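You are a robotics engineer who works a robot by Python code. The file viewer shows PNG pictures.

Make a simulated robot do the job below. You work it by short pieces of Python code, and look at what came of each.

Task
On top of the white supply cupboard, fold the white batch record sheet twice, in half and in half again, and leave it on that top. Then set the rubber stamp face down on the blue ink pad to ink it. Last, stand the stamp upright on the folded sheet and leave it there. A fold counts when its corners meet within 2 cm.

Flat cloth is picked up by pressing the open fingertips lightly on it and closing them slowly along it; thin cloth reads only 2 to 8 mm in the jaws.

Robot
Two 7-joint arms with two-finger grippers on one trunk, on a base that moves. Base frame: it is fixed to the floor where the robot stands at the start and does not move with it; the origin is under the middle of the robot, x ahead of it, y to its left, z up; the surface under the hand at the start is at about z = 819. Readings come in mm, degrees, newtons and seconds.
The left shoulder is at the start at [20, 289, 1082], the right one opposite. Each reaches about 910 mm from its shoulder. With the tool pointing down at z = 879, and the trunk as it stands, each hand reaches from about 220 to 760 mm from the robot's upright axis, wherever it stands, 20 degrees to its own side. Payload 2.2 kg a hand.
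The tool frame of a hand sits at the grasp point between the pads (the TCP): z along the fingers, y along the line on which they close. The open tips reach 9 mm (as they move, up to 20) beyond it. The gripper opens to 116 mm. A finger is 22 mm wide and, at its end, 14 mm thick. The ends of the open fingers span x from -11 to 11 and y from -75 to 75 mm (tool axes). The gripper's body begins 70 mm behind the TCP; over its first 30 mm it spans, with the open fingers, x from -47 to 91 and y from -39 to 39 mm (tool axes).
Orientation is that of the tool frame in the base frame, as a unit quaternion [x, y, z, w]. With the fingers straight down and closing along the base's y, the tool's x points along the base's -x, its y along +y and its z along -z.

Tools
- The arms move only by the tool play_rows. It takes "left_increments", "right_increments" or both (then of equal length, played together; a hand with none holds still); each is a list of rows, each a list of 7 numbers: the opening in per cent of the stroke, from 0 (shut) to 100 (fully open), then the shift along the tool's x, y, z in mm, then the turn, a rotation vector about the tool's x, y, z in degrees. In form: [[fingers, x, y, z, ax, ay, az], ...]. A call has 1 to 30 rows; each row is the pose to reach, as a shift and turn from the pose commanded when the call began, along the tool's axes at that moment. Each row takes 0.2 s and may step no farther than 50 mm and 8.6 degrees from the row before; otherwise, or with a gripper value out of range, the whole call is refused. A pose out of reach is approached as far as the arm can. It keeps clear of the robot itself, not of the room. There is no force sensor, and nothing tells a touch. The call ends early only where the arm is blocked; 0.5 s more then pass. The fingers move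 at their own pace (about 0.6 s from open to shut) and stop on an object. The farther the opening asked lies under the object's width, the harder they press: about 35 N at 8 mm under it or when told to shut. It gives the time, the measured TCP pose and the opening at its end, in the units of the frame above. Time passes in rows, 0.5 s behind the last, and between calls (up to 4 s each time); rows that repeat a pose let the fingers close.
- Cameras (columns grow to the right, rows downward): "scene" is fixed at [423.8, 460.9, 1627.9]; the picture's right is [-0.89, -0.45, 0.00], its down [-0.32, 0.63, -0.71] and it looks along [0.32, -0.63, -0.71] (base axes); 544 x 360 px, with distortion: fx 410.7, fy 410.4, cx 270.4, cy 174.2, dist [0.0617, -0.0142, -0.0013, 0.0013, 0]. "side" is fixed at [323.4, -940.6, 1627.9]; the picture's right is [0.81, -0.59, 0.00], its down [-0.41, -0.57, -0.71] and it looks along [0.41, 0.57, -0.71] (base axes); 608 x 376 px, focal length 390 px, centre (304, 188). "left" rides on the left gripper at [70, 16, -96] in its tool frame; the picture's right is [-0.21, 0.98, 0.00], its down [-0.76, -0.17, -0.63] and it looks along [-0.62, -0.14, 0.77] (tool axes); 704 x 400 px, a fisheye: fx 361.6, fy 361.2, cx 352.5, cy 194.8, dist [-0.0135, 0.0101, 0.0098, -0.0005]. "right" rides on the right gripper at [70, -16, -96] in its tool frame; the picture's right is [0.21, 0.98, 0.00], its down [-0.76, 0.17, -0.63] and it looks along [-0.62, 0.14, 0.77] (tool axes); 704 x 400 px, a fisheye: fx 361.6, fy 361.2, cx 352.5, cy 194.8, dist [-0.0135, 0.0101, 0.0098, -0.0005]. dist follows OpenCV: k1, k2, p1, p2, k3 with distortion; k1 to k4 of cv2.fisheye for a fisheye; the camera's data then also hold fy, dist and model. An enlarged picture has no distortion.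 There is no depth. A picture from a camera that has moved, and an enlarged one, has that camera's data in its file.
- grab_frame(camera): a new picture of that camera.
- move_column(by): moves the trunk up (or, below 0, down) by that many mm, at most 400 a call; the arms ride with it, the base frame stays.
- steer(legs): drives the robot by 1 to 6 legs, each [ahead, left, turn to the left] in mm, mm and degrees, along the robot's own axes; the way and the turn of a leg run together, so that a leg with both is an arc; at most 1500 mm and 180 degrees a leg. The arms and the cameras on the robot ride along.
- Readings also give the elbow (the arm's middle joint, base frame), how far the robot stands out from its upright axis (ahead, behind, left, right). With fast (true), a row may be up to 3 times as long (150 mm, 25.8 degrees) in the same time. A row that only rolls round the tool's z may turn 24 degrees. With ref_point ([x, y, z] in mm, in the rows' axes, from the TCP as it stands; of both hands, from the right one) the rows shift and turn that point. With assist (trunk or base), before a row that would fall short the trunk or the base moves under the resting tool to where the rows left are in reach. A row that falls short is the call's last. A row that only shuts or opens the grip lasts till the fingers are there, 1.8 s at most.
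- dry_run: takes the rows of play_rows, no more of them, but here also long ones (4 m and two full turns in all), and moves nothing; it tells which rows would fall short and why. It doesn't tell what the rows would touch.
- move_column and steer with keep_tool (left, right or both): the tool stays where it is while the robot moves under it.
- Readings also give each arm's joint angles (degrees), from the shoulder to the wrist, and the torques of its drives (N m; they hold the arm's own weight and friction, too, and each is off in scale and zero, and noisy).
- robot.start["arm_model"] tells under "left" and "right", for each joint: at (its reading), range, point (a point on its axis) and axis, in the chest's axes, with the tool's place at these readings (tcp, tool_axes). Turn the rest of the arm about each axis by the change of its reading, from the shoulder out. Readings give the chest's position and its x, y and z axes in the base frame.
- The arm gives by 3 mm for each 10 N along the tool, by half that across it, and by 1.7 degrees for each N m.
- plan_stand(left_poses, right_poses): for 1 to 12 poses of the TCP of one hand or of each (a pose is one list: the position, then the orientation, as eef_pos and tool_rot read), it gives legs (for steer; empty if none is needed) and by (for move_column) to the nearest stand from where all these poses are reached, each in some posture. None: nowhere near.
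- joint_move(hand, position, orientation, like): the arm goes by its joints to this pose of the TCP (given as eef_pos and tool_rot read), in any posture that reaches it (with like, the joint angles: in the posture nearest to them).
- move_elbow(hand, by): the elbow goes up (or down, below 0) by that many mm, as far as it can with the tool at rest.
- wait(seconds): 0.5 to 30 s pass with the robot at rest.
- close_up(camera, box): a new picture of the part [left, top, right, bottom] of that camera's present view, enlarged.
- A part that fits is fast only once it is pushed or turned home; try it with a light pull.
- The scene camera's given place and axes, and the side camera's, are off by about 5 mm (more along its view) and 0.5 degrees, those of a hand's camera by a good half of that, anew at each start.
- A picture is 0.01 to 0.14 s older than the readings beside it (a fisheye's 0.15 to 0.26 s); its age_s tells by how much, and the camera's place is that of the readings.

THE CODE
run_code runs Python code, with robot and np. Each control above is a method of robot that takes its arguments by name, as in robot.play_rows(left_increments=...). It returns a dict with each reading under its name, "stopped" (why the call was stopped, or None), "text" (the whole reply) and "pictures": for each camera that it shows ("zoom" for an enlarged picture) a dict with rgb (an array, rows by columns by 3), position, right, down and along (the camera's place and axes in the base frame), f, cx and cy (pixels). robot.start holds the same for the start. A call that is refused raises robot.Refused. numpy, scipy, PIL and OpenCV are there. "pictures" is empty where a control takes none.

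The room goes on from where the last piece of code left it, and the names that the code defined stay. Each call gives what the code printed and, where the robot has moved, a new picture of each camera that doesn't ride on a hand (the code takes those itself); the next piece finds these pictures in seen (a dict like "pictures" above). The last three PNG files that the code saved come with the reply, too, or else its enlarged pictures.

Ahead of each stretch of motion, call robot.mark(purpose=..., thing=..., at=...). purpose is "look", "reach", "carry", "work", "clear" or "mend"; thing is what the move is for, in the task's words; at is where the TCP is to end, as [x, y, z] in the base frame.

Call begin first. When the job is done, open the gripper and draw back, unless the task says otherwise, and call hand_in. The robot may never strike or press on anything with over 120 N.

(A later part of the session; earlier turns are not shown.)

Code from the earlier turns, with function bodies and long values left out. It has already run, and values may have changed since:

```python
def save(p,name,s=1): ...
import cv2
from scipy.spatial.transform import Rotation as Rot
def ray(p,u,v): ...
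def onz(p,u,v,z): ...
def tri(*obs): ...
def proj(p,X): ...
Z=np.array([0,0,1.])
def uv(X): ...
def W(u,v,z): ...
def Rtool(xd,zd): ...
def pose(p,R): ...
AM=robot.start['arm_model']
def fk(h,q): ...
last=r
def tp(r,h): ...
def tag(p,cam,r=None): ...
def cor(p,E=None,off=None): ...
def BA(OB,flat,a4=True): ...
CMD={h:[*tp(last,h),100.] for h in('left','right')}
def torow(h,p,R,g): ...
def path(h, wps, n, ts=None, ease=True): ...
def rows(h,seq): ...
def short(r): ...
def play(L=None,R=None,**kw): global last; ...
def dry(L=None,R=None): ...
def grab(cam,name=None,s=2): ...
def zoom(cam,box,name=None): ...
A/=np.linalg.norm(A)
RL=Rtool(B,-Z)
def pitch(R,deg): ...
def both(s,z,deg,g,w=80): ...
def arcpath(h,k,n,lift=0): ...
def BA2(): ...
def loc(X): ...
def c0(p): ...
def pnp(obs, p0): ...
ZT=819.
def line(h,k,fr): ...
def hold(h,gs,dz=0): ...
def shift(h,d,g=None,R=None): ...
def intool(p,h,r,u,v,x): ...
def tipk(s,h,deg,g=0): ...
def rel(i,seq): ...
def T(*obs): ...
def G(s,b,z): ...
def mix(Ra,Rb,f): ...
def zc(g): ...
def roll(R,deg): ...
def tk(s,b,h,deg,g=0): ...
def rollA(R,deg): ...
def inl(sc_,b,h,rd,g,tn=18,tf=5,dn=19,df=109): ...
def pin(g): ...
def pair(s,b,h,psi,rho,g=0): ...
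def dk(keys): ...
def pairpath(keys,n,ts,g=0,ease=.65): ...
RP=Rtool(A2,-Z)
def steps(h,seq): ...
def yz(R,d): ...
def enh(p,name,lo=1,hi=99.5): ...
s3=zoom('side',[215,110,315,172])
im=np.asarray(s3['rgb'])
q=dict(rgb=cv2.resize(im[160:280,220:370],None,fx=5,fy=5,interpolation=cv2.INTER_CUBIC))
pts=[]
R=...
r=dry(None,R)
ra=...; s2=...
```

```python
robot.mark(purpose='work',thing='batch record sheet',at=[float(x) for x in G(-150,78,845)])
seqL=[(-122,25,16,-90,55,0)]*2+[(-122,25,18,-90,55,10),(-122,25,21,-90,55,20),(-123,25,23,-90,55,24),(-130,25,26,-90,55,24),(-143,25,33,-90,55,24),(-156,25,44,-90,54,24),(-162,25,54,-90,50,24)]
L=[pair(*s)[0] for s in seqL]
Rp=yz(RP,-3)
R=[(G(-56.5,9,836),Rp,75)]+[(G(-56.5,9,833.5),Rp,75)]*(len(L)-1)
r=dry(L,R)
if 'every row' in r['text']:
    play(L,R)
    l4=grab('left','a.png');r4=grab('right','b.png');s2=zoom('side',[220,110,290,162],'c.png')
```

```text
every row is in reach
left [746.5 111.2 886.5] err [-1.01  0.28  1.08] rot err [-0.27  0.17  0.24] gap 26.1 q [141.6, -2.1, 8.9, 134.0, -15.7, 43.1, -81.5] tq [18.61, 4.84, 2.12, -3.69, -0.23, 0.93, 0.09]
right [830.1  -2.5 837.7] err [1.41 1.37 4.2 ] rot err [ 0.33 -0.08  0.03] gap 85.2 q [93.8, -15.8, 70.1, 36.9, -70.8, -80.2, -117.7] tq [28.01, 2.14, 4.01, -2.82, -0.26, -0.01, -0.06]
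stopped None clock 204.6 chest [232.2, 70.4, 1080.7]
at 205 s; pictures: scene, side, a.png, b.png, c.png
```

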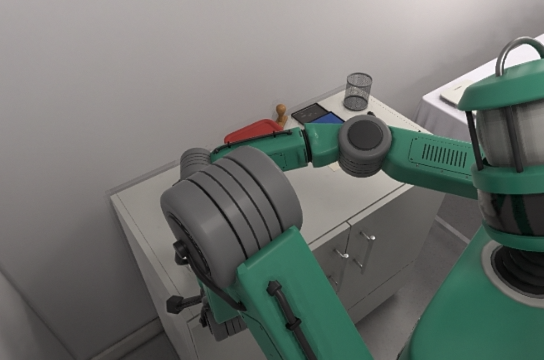

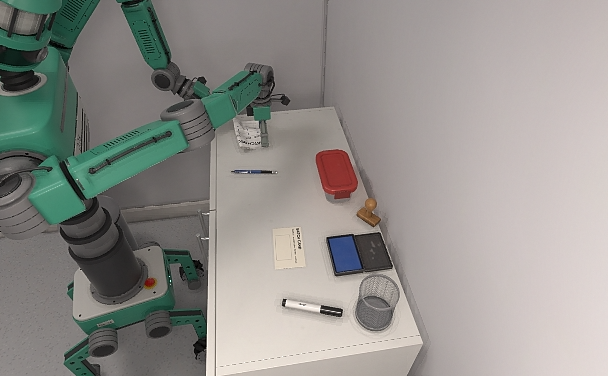

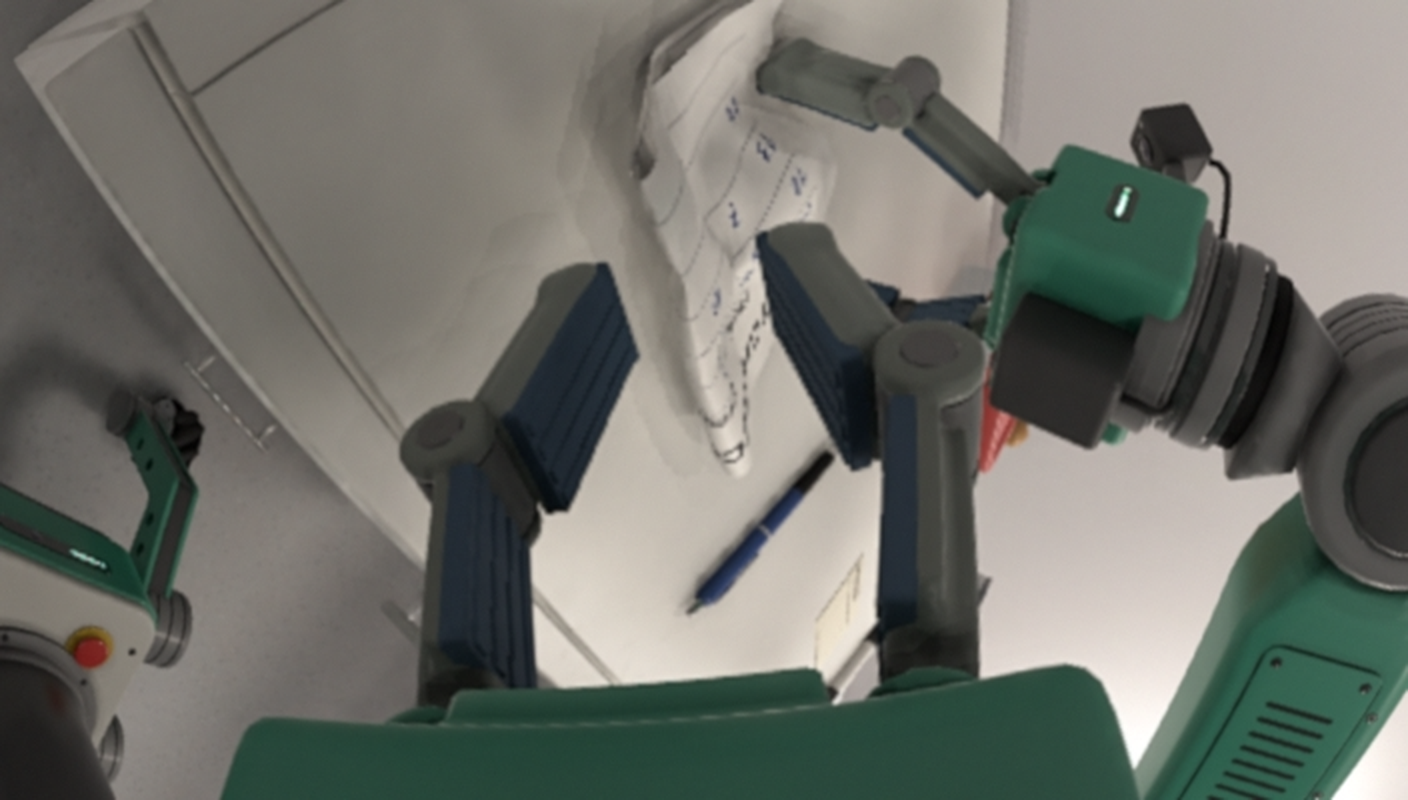

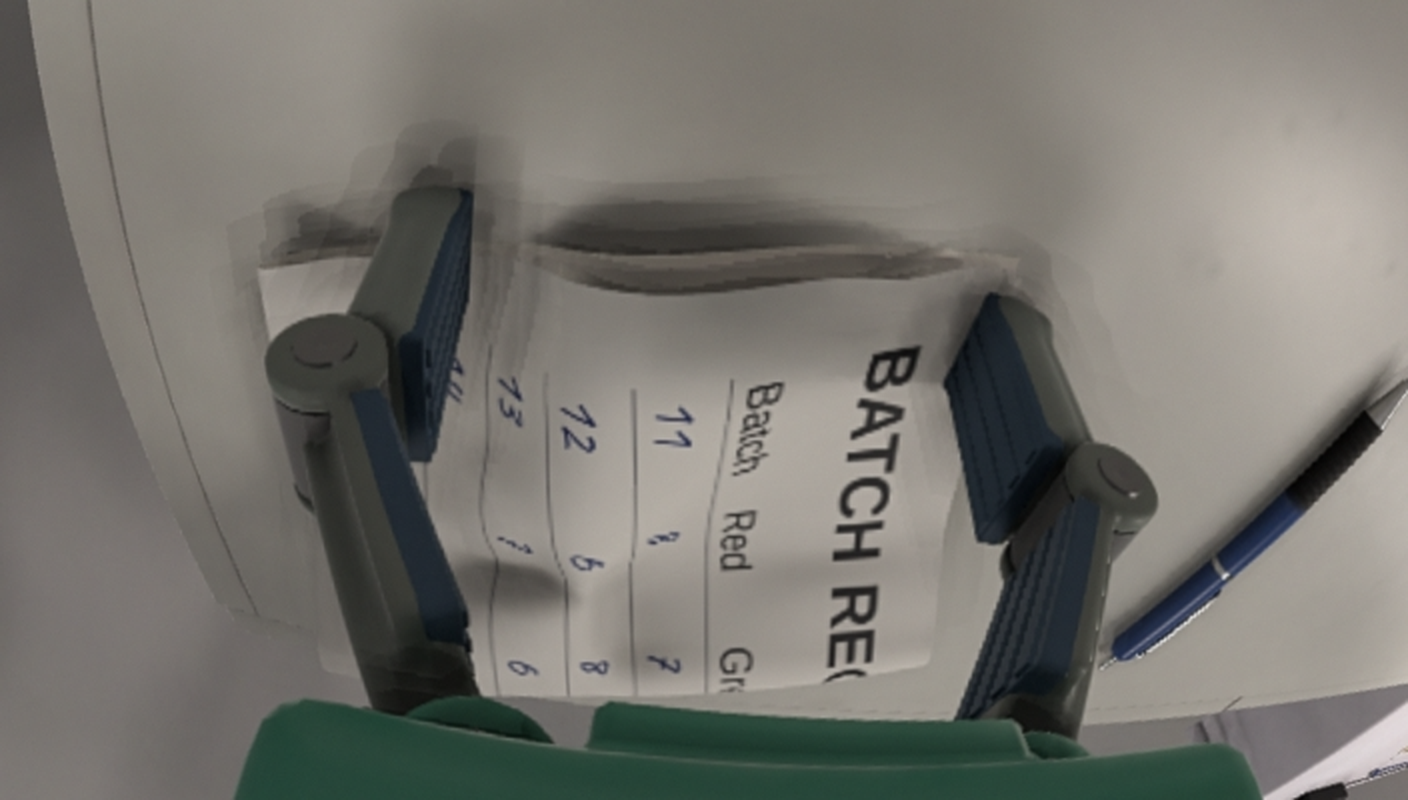

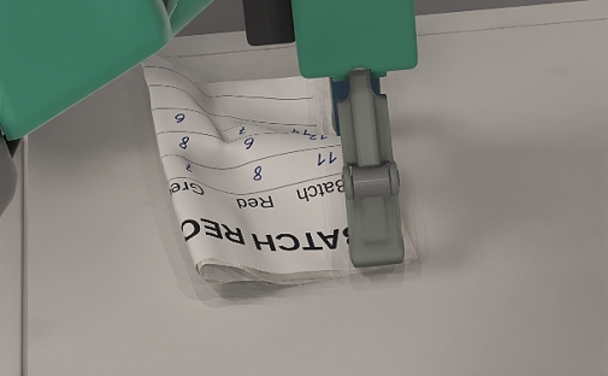

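```python
print('loop L',T((l4,643/2,178/2),(r4,322/2,668/2),(s2,141,66)))
print('loop R',T((l4,738/2,475/2),(r4,928/2,667/2),(s2,195,268)))
print('edge L',loc(onz(c0(r4),259/2,268/2,826)),'edge R',loc(onz(c0(r4),1020/2,257/2,822)))
def dab(s,b,h,g=3,deg=28,yaw=6):
    R=yz(pitch(RL,deg),yaw)
    return (G(s,b,ZT+h)-R.apply([0,-12,17.5]),R,g)
print(yz(pitch(RL,28),6).apply([0,1,0])@A)
dry([dab(-140,76,50),dab(-152,76,2),dab(-146,22,2),dab(-141,-30,40),dab(-141,-30,2)])
```

```text
loop L (array([-149.04,   89.01,  853.62]), [0.7, 3.5, 3.8])
loop R (array([-140.8 ,  -54.23,  840.66]), [1.2, 2.4, 1.7])
edge L [-60.53  94.7  826.  ] edge R [-42.27 -38.08 822.  ]
0.8781107135609146
every row is in reach
at 205 s; pictures: scene, side
```

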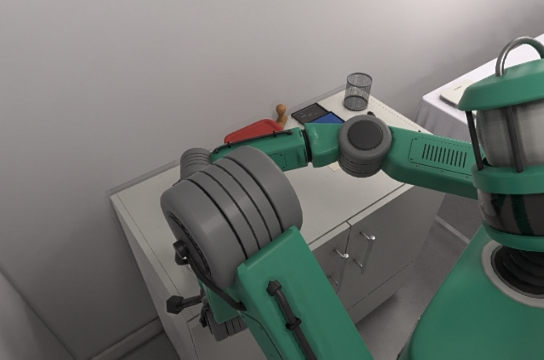

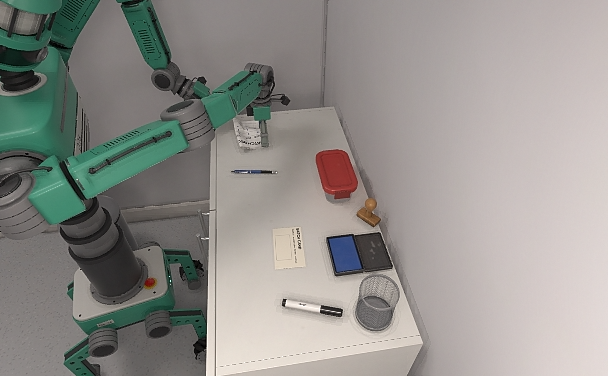

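```python
robot.mark(purpose='work',thing='batch record sheet',at=[float(x) for x in dab(-154,68,-2)[0]])
L=path('left',[dab(-158,72,52,8,38,3),dab(-142,69,42,3),dab(-146,69,22),dab(-153,68,6),dab(-154,68,-2.5)],14,np.array([1,2.2,3.1,3.9,4.5]))
print(steps('left',L))
r=dry(L)
if 'every row' in r['text']:
    play(L)
    l4=grab('left','a.png');r4=grab('right','b.png');s2=zoom('side',[220,110,290,162],'c.png')
```

```text
(np.float64(10.3), np.float64(6.5))
every row is in reach
left [761.9  88.6 841. ] err [-2.18  0.89  3.41] rot err [-0.14  0.05 -0.01] gap 2.9 q [136.5, -3.4, 20.3, 117.3, 65.0, 18.8, -145.9] tq [20.83, 4.97, 2.87, -5.15, -0.11, 0.32, 0.04]
right [829.8  -2.8 837.7] err [1.11 1.07 4.2 ] rot err [ 0.03  0.11 -0.22] gap 85.2 q [93.7, -16.0, 70.0, 36.6, -70.8, -80.4, -117.6] tq [28.12, 2.57, 4.1, -3.29, -0.26, 0.18, -0.07]
stopped None clock 210.1 chest [232.0, 70.5, 1082.0]
at 210 s; pictures: scene, side, a.png, b.png, c.png
```

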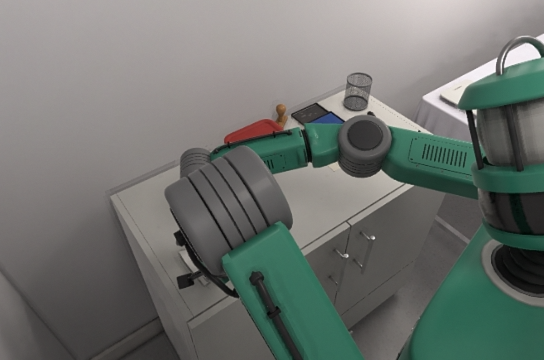

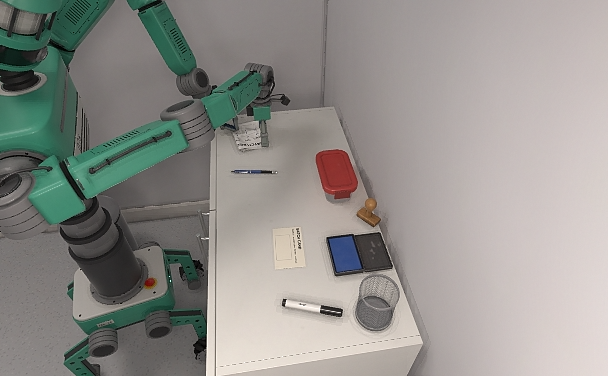

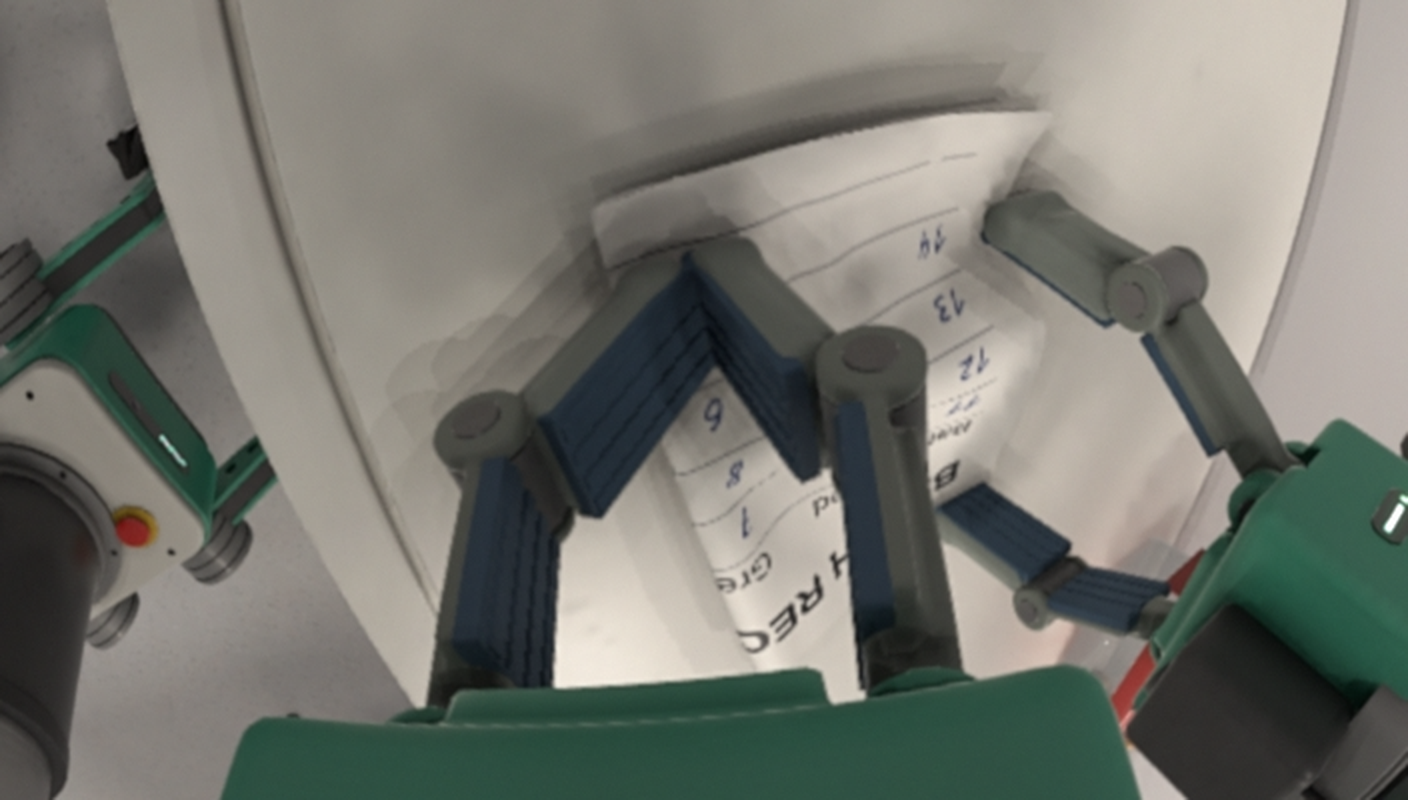

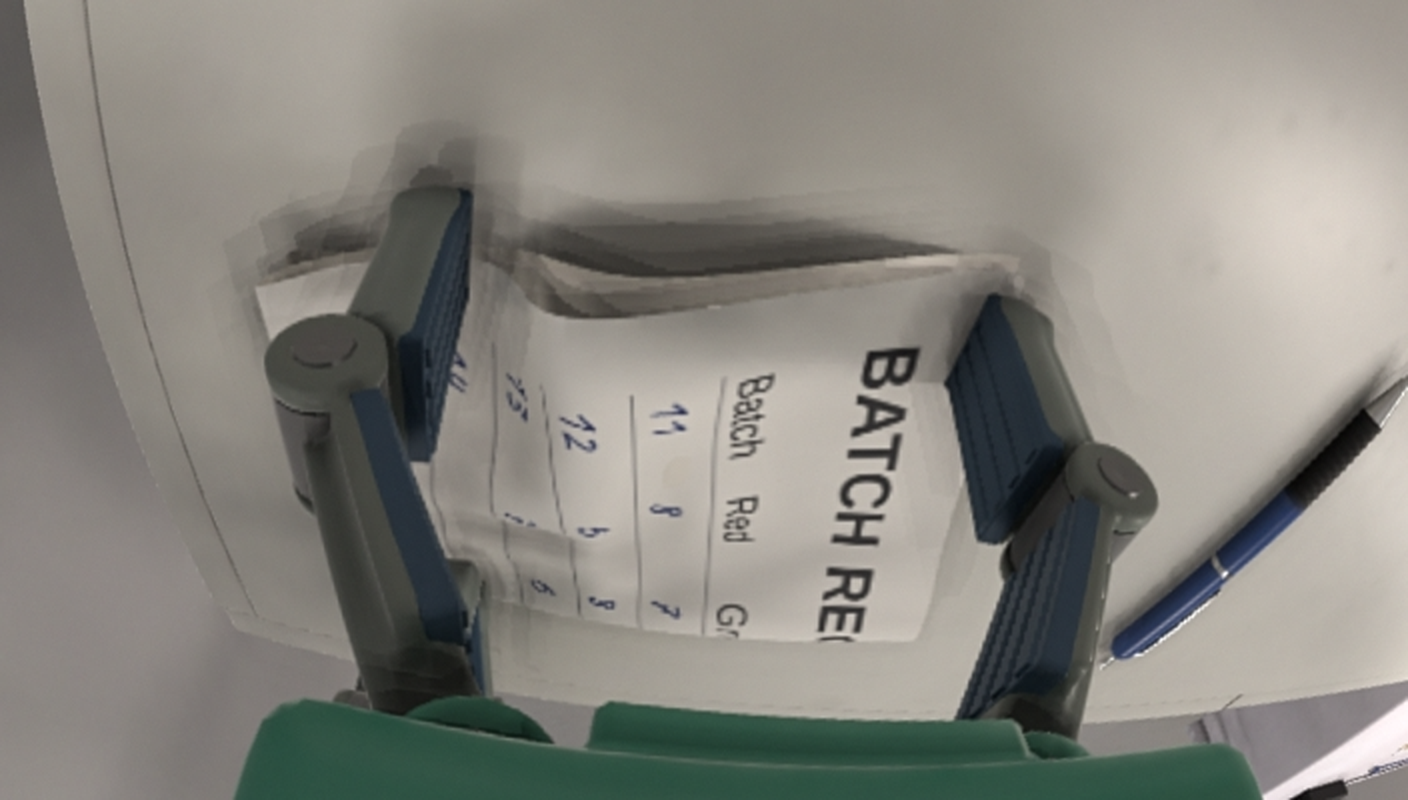

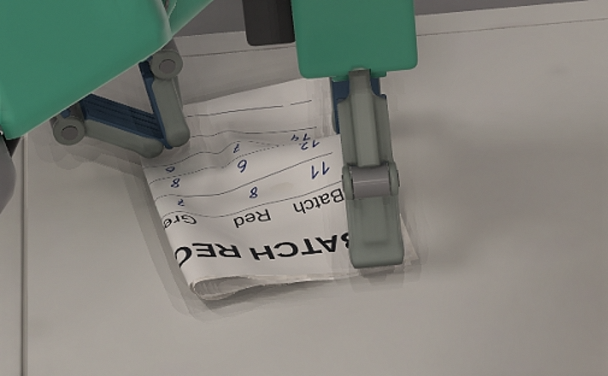

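```python
print(T((r4,918/2,640/2),(s2,199,293)),loc(onz(c0(r4),640/2,628/2,828)))
L=path('left',[dab(-154,64,14),dab(-148,30,22),dab(-148,18,12),dab(-149,17,-3)],9,np.array([1,2,2.7,3.7]))
L+=[L[-1]]
keep=list(CMD['left']);CMD['left']=list(L[-1])
L+=path('left',[dab(-148,13,14),dab(-140,-24,24),dab(-140,-37,13),dab(-141,-38,-3)],9,np.array([1,2,2.7,3.7]))
CMD['left']=keep
r=dry(L)
if 'every row' in r['text']:
    robot.mark(purpose='work',thing='batch record sheet',at=[float(x) for x in L[-1][0]])
    play(L)
    l4=grab('left','a.png');r4=grab('right','b.png');s2=zoom('side',[220,110,290,162],'c.png')
```

```text
(array([-142.9 ,  -56.38,  830.26]), [4.2, 4.2]) [-154.92   16.3   828.  ]
every row is in reach
left [733.7 -14.7 840.6] err [-1.14  0.3   3.51] rot err [-0.08 -0.04  0.02] gap 2.2 q [132.5, -10.2, 32.3, 108.1, 85.4, 27.8, -158.7] tq [18.91, 8.02, 3.08, -5.73, -0.28, 0.14, 0.07]
right [828.9  -3.5 838. ] err [0.21 0.37 4.5 ] rot err [-0.11  0.03 -0.1 ] gap 85.2 q [93.7, -16.1, 70.0, 36.5, -70.9, -80.4, -117.8] tq [27.58, 1.08, 4.54, -2.92, -0.01, 0.14, -0.1]
stopped None clock 214.4 chest [231.8, 70.0, 1081.9]
at 214 s; pictures: scene, side, a.png, b.png, c.png
```

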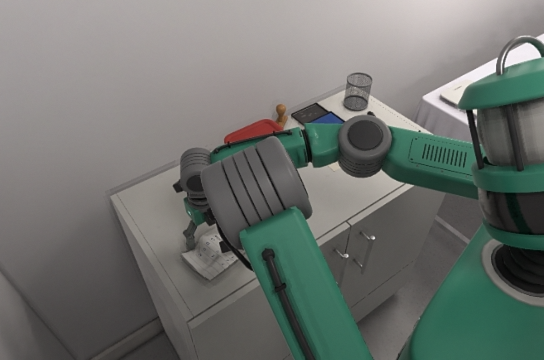

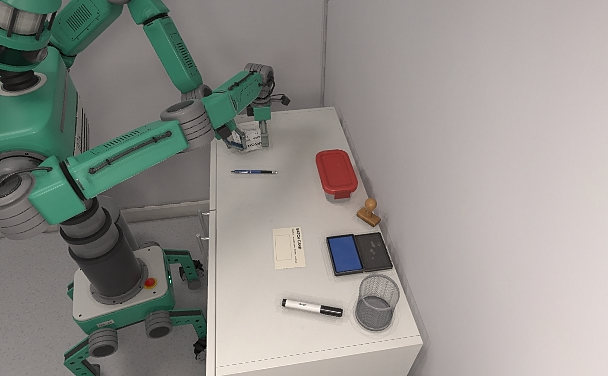

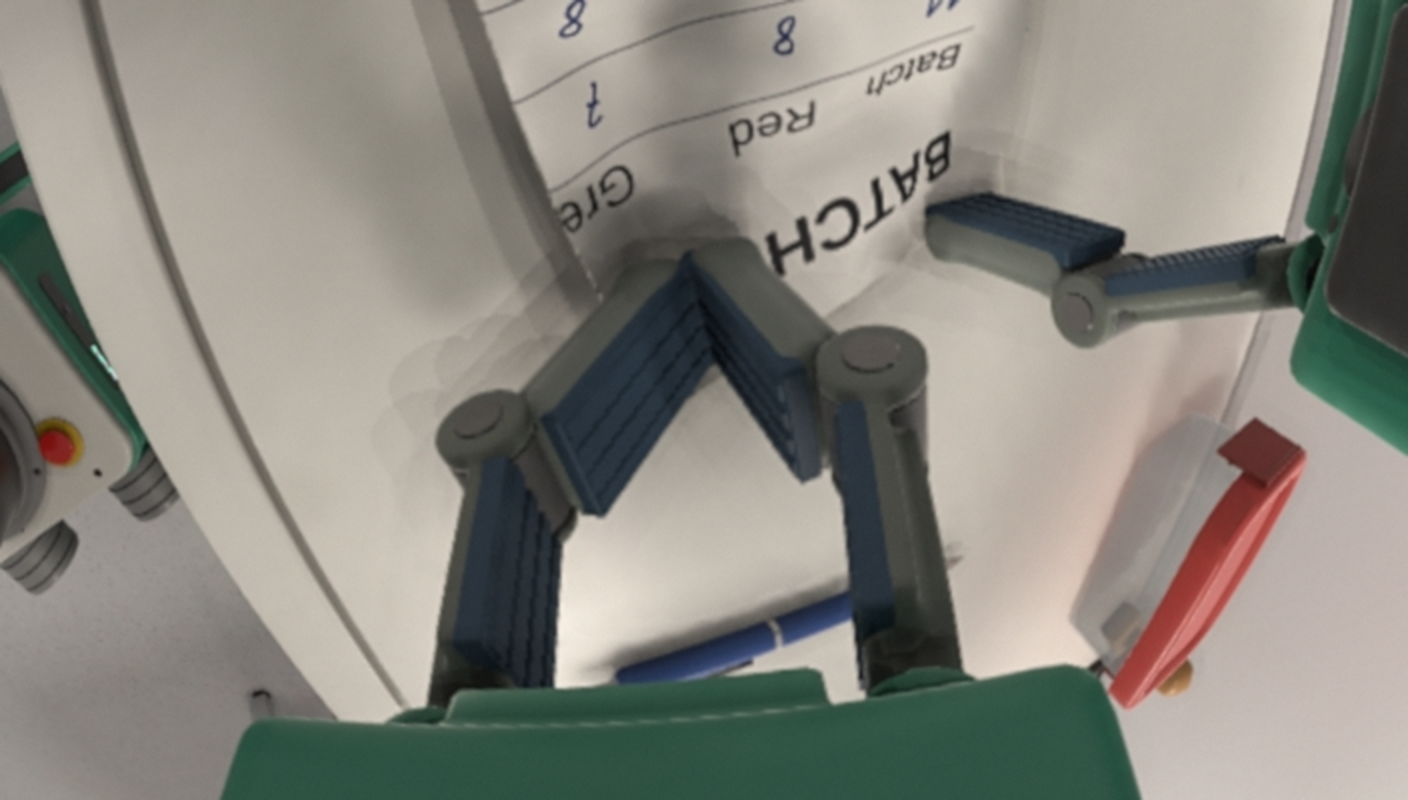

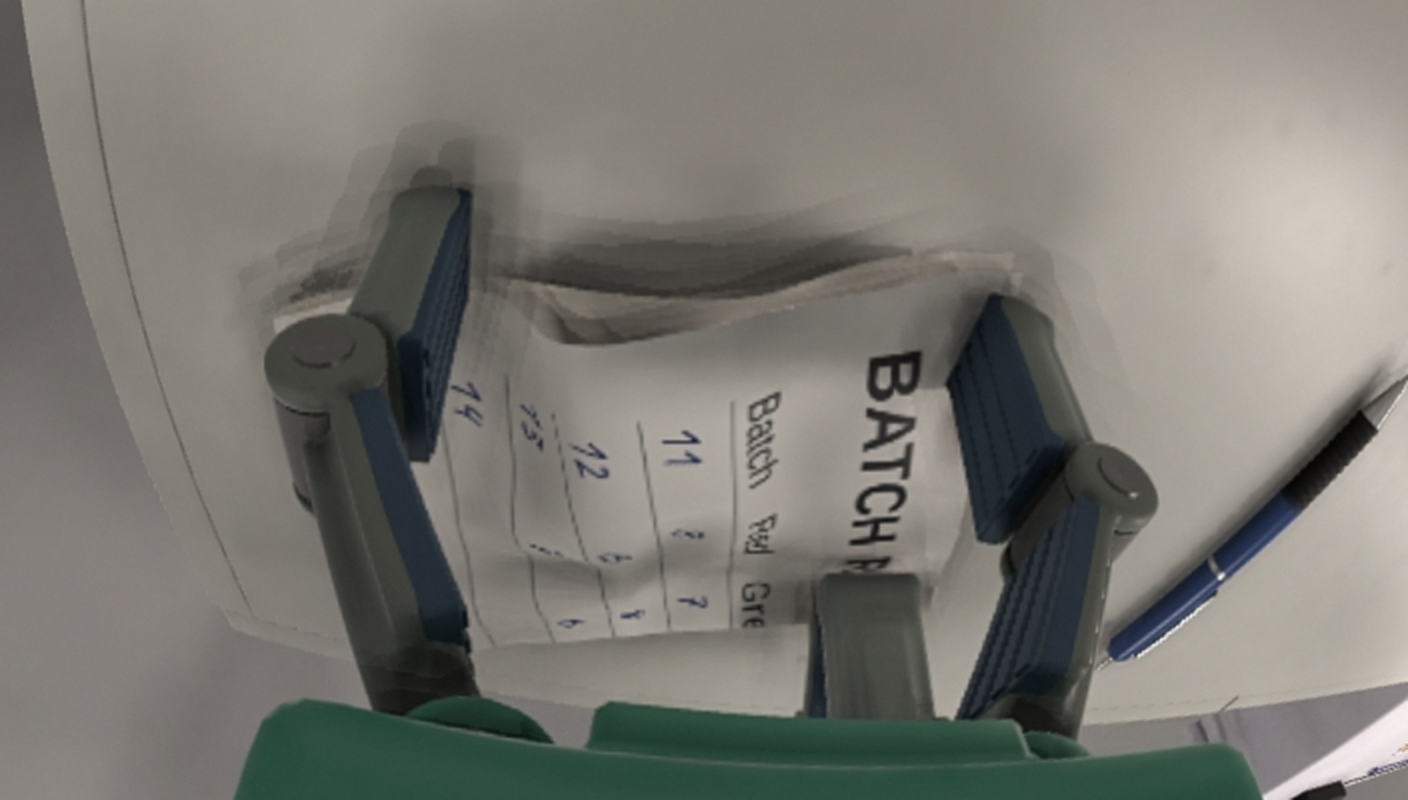

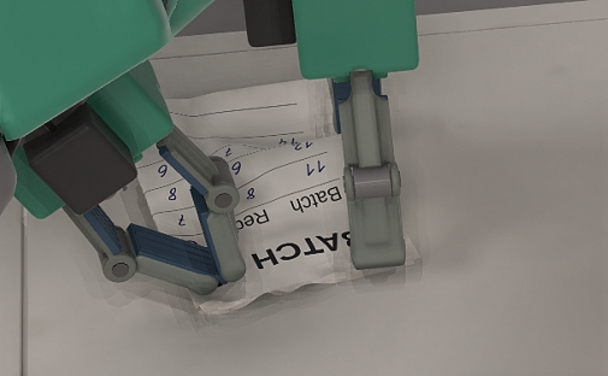

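```python
robot.mark(purpose='clear',thing='batch record sheet',at=[float(x) for x in G(-56,5,905)])
L=path('left',[dab(-143,-38,25),dab(-172,-20,70,30,32,0)],9,np.array([.4,1]))
R=path('right',[(G(-56.5,9,862),Rp,75),(G(-62,0,910),Rp,75)],9,np.array([.45,1]))
r=dry(L,R)
if 'every row' in r['text']:
    play(L,R)
    l4=grab('left','a.png');r4=grab('right','b.png');s2=zoom('side',[220,105,290,162],'c.png')
```

```text
every row is in reach
left [712.8  14.2 913.4] err [0.97 0.22 3.2 ] rot err [-0.15  0.31  0.25] gap 32.7 q [144.4, -3.5, 34.8, 119.7, 80.3, 26.6, -158.7] tq [18.97, 8.34, 3.88, -7.01, -0.22, 0.33, 0.06]
right [820.   -9.1 912.6] err [-0.12  0.92  2.6 ] rot err [ 0.11 -0.03 -0.08] gap 85.2 q [101.2, -12.1, 73.5, 43.8, -68.7, -84.9, -114.7] tq [30.15, 2.76, 6.0, -3.88, -0.12, 0.04, -0.06]
stopped None clock 216.8 chest [231.2, 70.3, 1080.2]
at 217 s; pictures: scene, side, a.png, b.png, c.png
```

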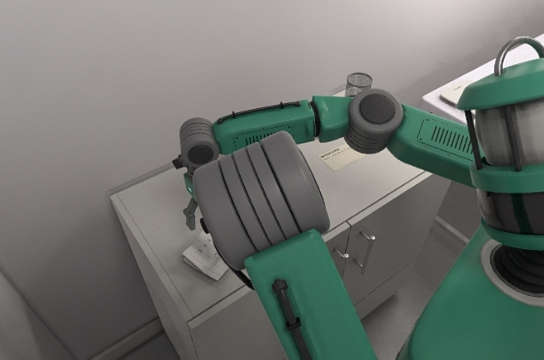

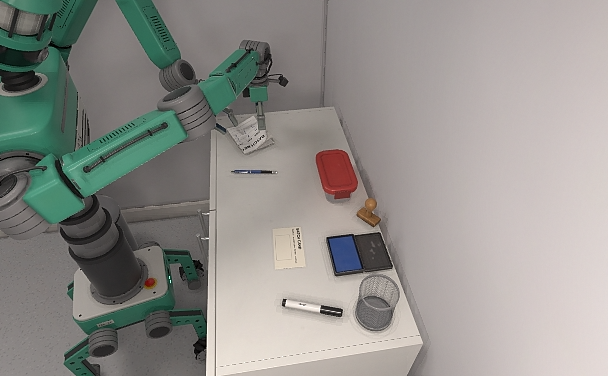

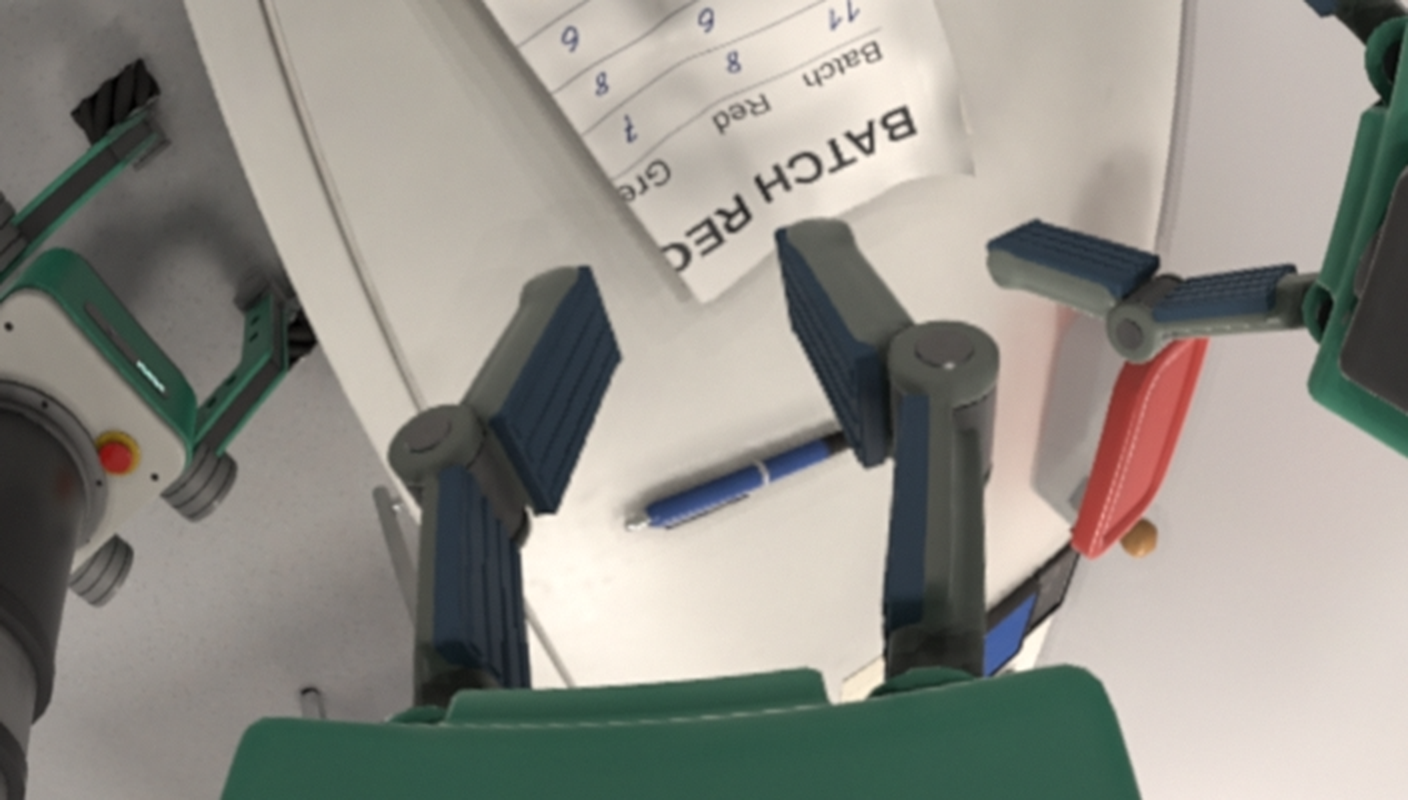

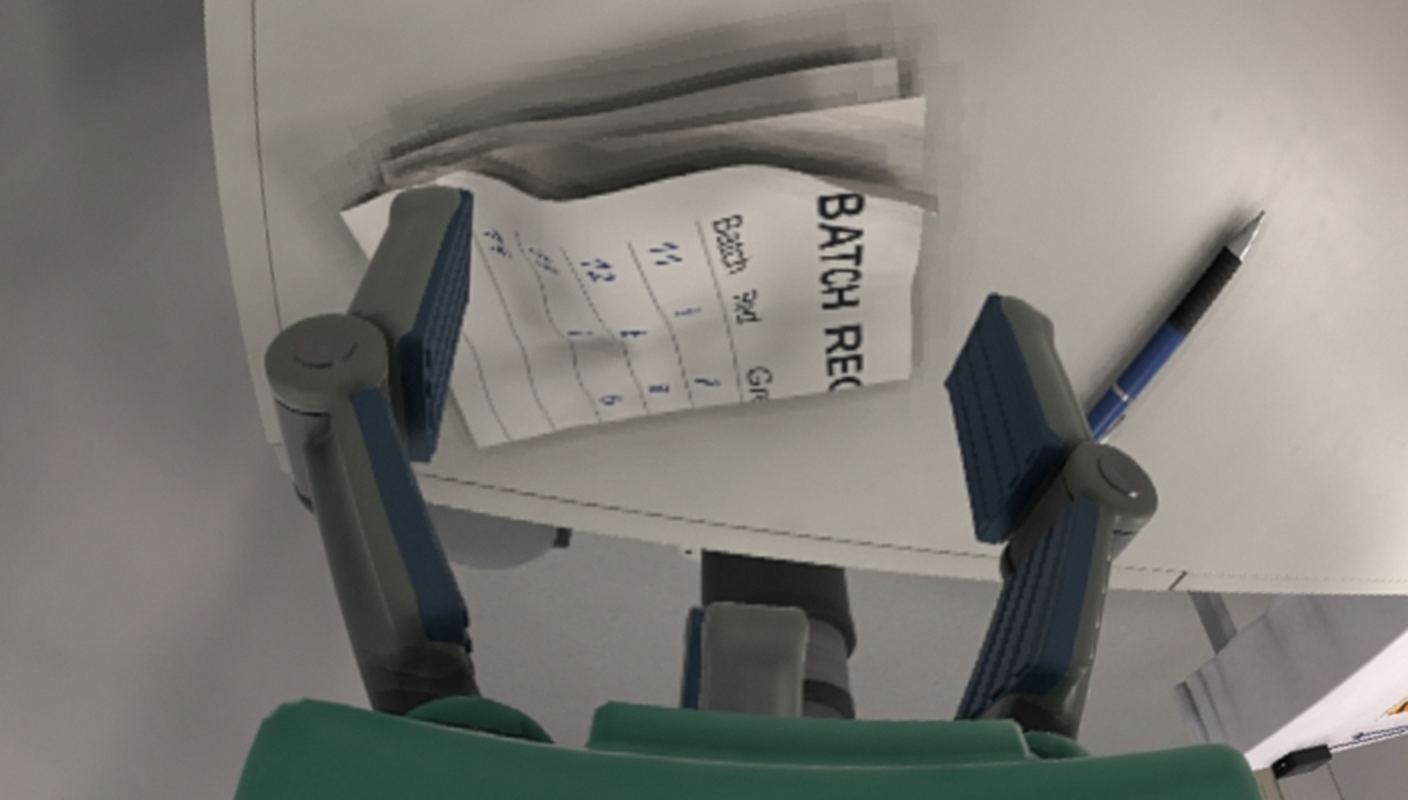

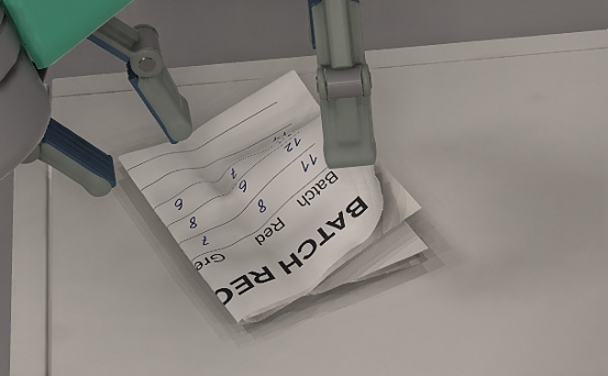

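```python
ra=zoom('right',[380,10,500,130],'a.png');rb=zoom('right',[150,50,270,170],'b.png');c1=zoom('scene',[165,220,245,290],'c.png')
s3=zoom('side',[240,120,290,162])
```

```text
at 217 s; pictures: a.png, b.png, c.png
```

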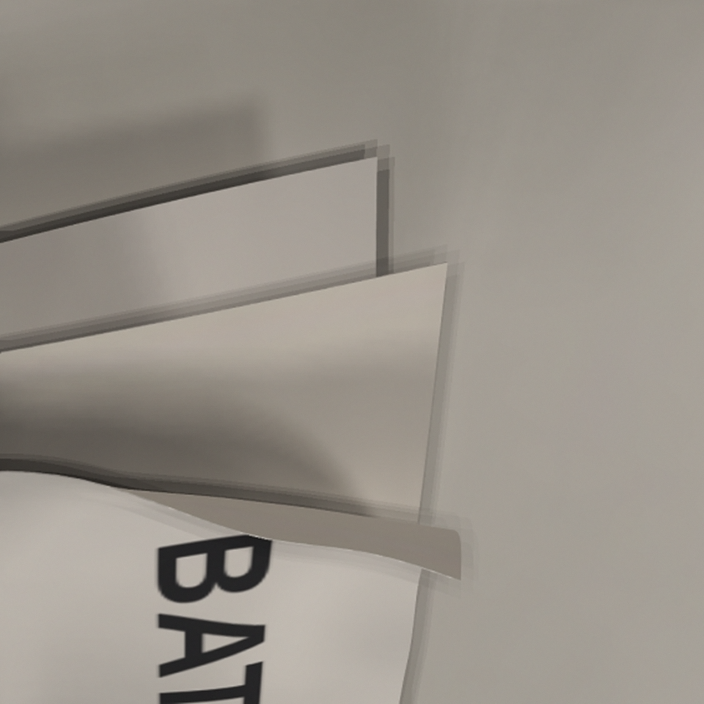

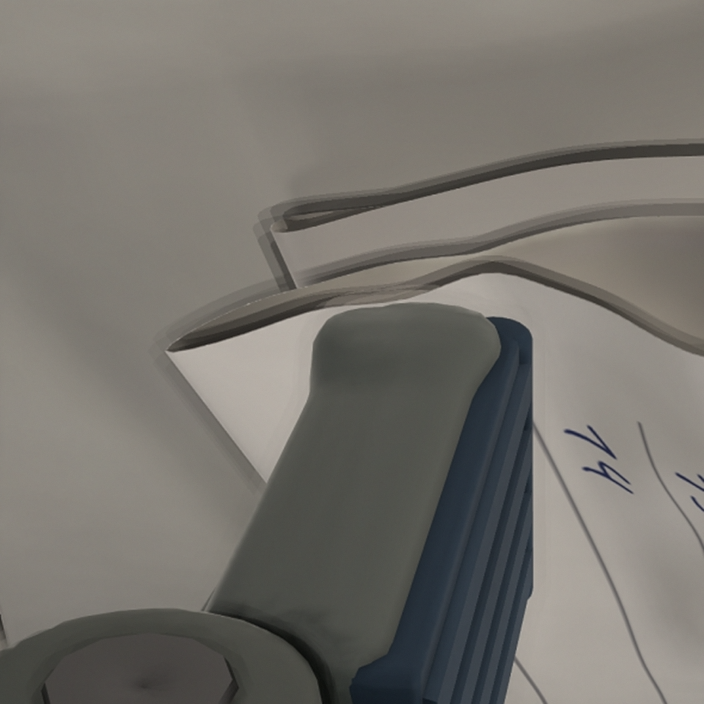

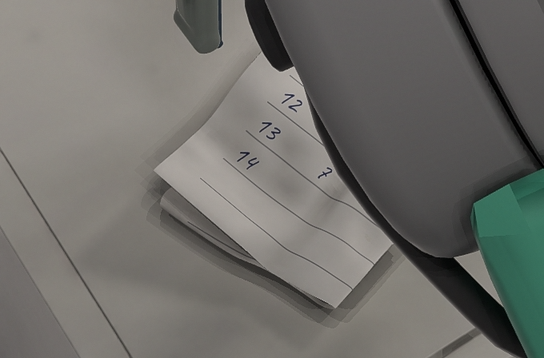

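```python
save(s3,'a.png');la=zoom('left',[400,10,520,130],'b.png')
```

```text
at 217 s; pictures: a.png, b.png
```

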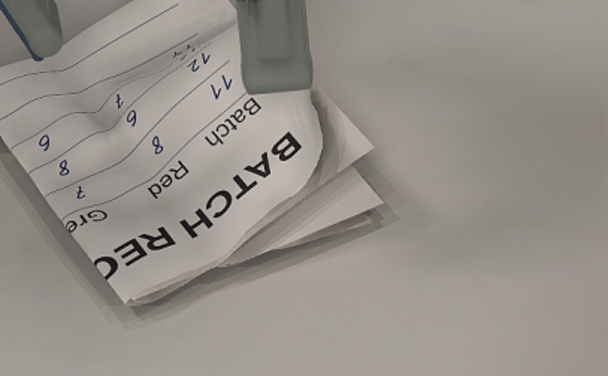

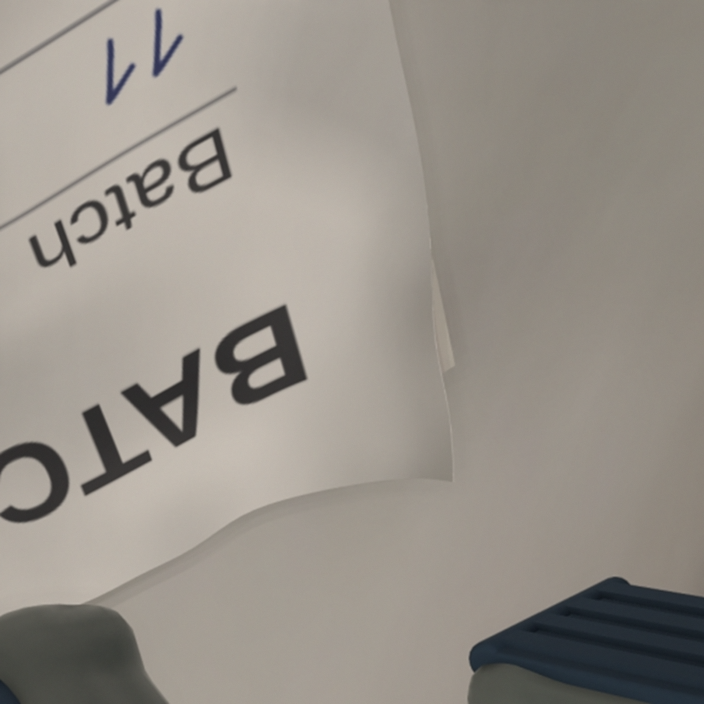

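```python
print('top outer',T((ra,461,579),(la,453,481)))
print('top inner',T((ra,448,262),(s3,374,147),(la,455,367)))
print('low inner',T((ra,377,157),(s3,383,203)))
print('low outer',loc(onz(c0(s3),381,222,820)))
print('tube up',T((rb,166,350),(c1,153,170),(s2,293,70)))
print('tube low',T((rb,272,229),(c1,161,200)))
print('fold L',T((r4,478/2,447/2),(c1,335,307),(s2,119,157)))
print('fold R',T((r4,911/2,378/2),(l4,704/2,303/2),(s3,127,303)))
print('line ends 11',T((r4,697/2,221/2),(la,236,88)))
print('line ends 13',T((r4,516/2,232/2),(c1,245,131)),'12',T((r4,561/2,247/2),(c1,266,101)))
```

```text
top outer (array([-53.96, -43.03, 870.95]), [0.5, 0.5])
top inner (array([-32.94, -40.1 , 852.42]), [1.9, 1.7, 0.7])
low inner (array([-30.95, -38.64, 825.28]), [1.7, 1.7])
low outer [-31.1  -43.42 820.  ]
tube up (array([-77.79,  90.06, 853.35]), [1.5, 0.4, 1.4])
tube low (array([-76.13,  89.92, 828.74]), [0.8, 0.8])
fold L (array([-172.88,   63.07,  832.75]), [2.3, 1.3, 1.5])
fold R (array([-128.01,  -72.29,  824.4 ]), [1.8, 0.7, 1.4])
line ends 11 (array([-71.48,   3.86, 855.75]), [1.0, 1.0])
line ends 13 (array([-82.91,  46.69, 849.12]), [0.4, 0.4]) 12 (array([-81.04,  33.7 , 857.84]), [0.9, 0.9])
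at 217 s; pictures: none, as the robot has not moved
```

```python
for nm,pts in dict(gap=[(l4,268,10),(l4,340,215),(l4,412,390)],door=[(l4,190,10),(l4,262,205),(l4,350,400)]).items():
    print(nm,[loc(onz(c0(p),u/2,v/2,819)) for p,u,v in pts])
print('side gap',[loc(onz(c0(s2),u,v,819)) for u,v in [(49,200),(47,350)]],'door',[loc(onz(c0(s2),u,v,819)) for u,v in [(13,200),(9,350)]])
print('right gap',[loc(onz(c0(r4),u/2,v/2,819)) for u,v in [(500,497),(900,556)]],'door',[loc(onz(c0(r4),u/2,v/2,819)) for u,v in [(500,520),(900,578)]])
def lg(s,b,h,deg,g,roll=0,yaw=-3):
    R=yz(pitch(RL,deg),yaw)*Rot.from_euler('z',-roll,degrees=True)
    return (G(s,b,ZT+h)-R.apply([0,0,19]),R,g)
dry([lg(-270,20,50,60,30),lg(-285,20,8,78,30),lg(-236,20,3,78,30),lg(-200,20,100,80,0),lg(-140,20,105,88,0,90),lg(-90,20,90,90,0,180),lg(-100,20,50,88,0,180),lg(-125,20,16,55,0,180),lg(-160,20,48,52,24,180)])
```

```text
gap [array([-210.1 ,   52.82,  819.  ]), array([-213.5,   -1.1,  819. ]), array([-217.81,  -55.59,  819.  ])]
door [array([-226.64,   61.2 ,  819.  ]), array([-229.95,   10.73,  819.  ]), array([-234.61,  -48.77,  819.  ])]
side gap [array([-210.89,   50.76,  819.  ]), array([-219.45,  -67.92,  819.  ])] door [array([-228.85,   54.83,  819.  ]), array([-237.21,  -63.9 ,  819.  ])]
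right gap [array([-214.53,   62.99,  819.  ]), array([-226.89, -102.56,  819.  ])] door [array([-228.86,   63.88,  819.  ]), array([-242.56, -108.27,  819.  ])]
left hand would fall short: row 1, 2 (row 1: joint 4 at its end (1 is at the shoulder); short by 36.0 mm and 8.0 degrees; another posture of the arm reaches the last pose; with assist the robot looks for a place from which the rows are in reach)
at 217 s; pictures: scene, side
```

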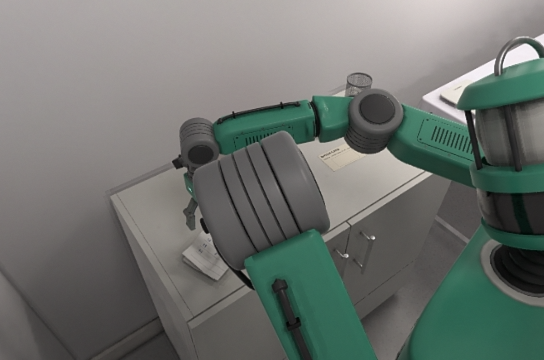

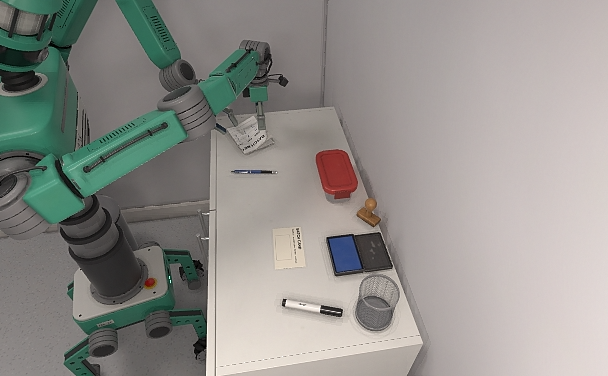

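```python
ea=np.array([np.cos(np.radians(18.4)),np.sin(np.radians(18.4))])
def rp(s,b,z,yaw,g=75): return (G(s,b,z),yz(Rtool(A,-Z),yaw),g)
L=path('left',[lg(-205,0,66,56,34,0,-2),lg(-240,18,38,78,40,0,-4),lg(-241,20,10,86,40,0,-4)],16,np.array([1,2,2.8]))
R=path('right',[rp(-90,11,890,14),rp(-97,13,862,18.4),rp(-95.5,13.5,837,18.4)],16,np.array([1,1.7,2.8]))
print(steps('left',L),steps('right',R))
r=dry(L,R)
if 'every row' in r['text']:
    robot.mark(purpose='mend',thing='batch record sheet',at=[float(x) for x in L[-1][0]])
    play(L,R)
    l4=grab('left','a.png');r4=grab('right','b.png');s2=zoom('side',[190,100,300,175],'c.png')
```

```text
(np.float64(14.7), np.float64(5.2)) (np.float64(10.7), np.float64(3.8))
left hand would fall short: row 9 (row 9: joint 4 at its end (1 is at the shoulder); short by 8.0 mm and 3.0 degrees; another posture of the arm reaches the last pose; with assist the robot looks for a place from which the rows are in reach)
at 217 s; pictures: scene, side
```

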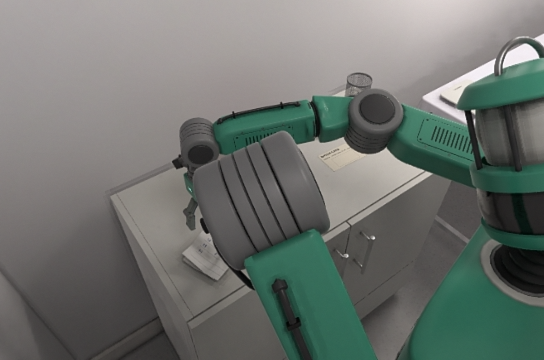

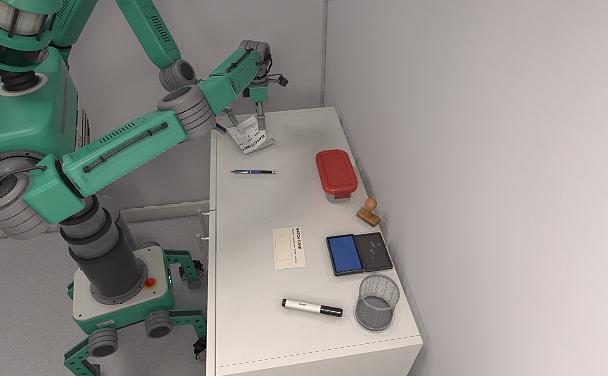

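```python
q=list(AM['left']['at']);q[3]=144;p_,R_,pts=fk('left',q);print('min',np.linalg.norm(pts[5]-pts[1]))
ch=np.array(last['chest position']);ax=np.array(last['chest axes']);sh=ch+ax@np.array([16.2,289.5,.8]);sh2=ch+ax.T@np.array([16.2,289.5,.8]);print(uv(sh),uv(sh2))
shL=sh if abs(uv(sh)[0]-137)<30 else sh2
def wd(seq): return [int(np.linalg.norm(p-R.apply([0,0,207.6])-shL)) for p,R,g in seq]
L=path('left',[lg(-190,-15,62,62,34,0,2),lg(-232,0,42,84,40,0,0),lg(-241,10,10,88,40,0,-2)],17,np.array([1,1.9,2.6]))
R=path('right',[rp(-90,11,890,14),rp(-97,13,862,18.4),rp(-95.5,13.5,837,18.4)],17,np.array([1,1.7,2.8]))
print(wd(L),steps('left',L))
r=dry(L,R)
print('next');dry(L[::3]+[L[-1],lg(-238,10,3,88,0,0,-2),lg(-215,10,40,88,0,0,-2),lg(-170,15,85,88,0,20,-2),lg(-130,20,105,88,0,90),lg(-90,20,90,90,0,180),lg(-100,20,50,88,0,180),lg(-125,20,16,55,0,180),lg(-160,20,48,52,24,180)])
```

```text
min 277.024475677579
[   5.11  394.92 1080.93] [ 140.26  450.07 1080.69]
[402, 391, 378, 364, 350, 337, 326, 317, 309, 306, 309, 314, 317, 321, 325, 329, 332] (np.float64(13.6), np.float64(5.8))
left hand would fall short: row 14, 15, 16, 17 (row 14: the arm would meet the robot's body; short by 7.0 mm and 1.0 degrees; another posture of the arm reaches the last pose; with assist the robot looks for a place from which the rows are in reach)
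next
every row is in reach
at 217 s; pictures: scene, side
```

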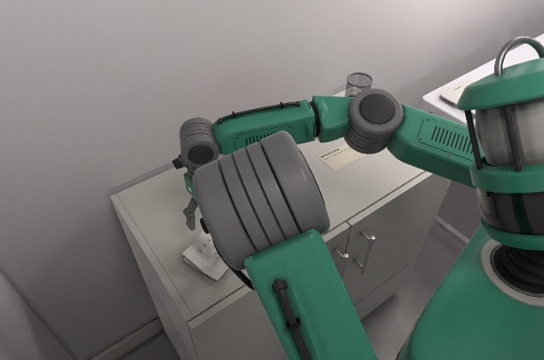

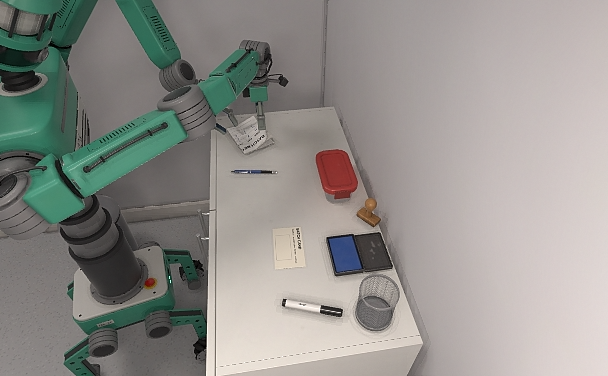

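```python
dry(L)
for b_,yw,pt in [(20,-4,86),(30,-4,86),(35,-8,84),(20,-4,80)]:
    L=path('left',[lg(-190,-10,62,62,34,0,0),lg(-232,b_-6,40,pt-3,40,0,yw+1),lg(-241,b_,10,pt,40,0,yw)],17,np.array([1,1.9,2.6]))
    print(b_,yw,pt,min(wd(L)));dry(L,R)
```

```text
left hand would fall short: row 14, 15, 16, 17 (row 14: the arm would meet the robot's body; short by 7.0 mm and 1.0 degrees; another posture of the arm reaches the last pose; with assist the robot looks for a place from which the rows are in reach)
20 -4 86 296
every row is in reach
30 -4 86 293
every row is in reach
35 -8 84 286
every row is in reach
20 -4 80 289
every row is in reach
at 217 s; pictures: scene, side
```

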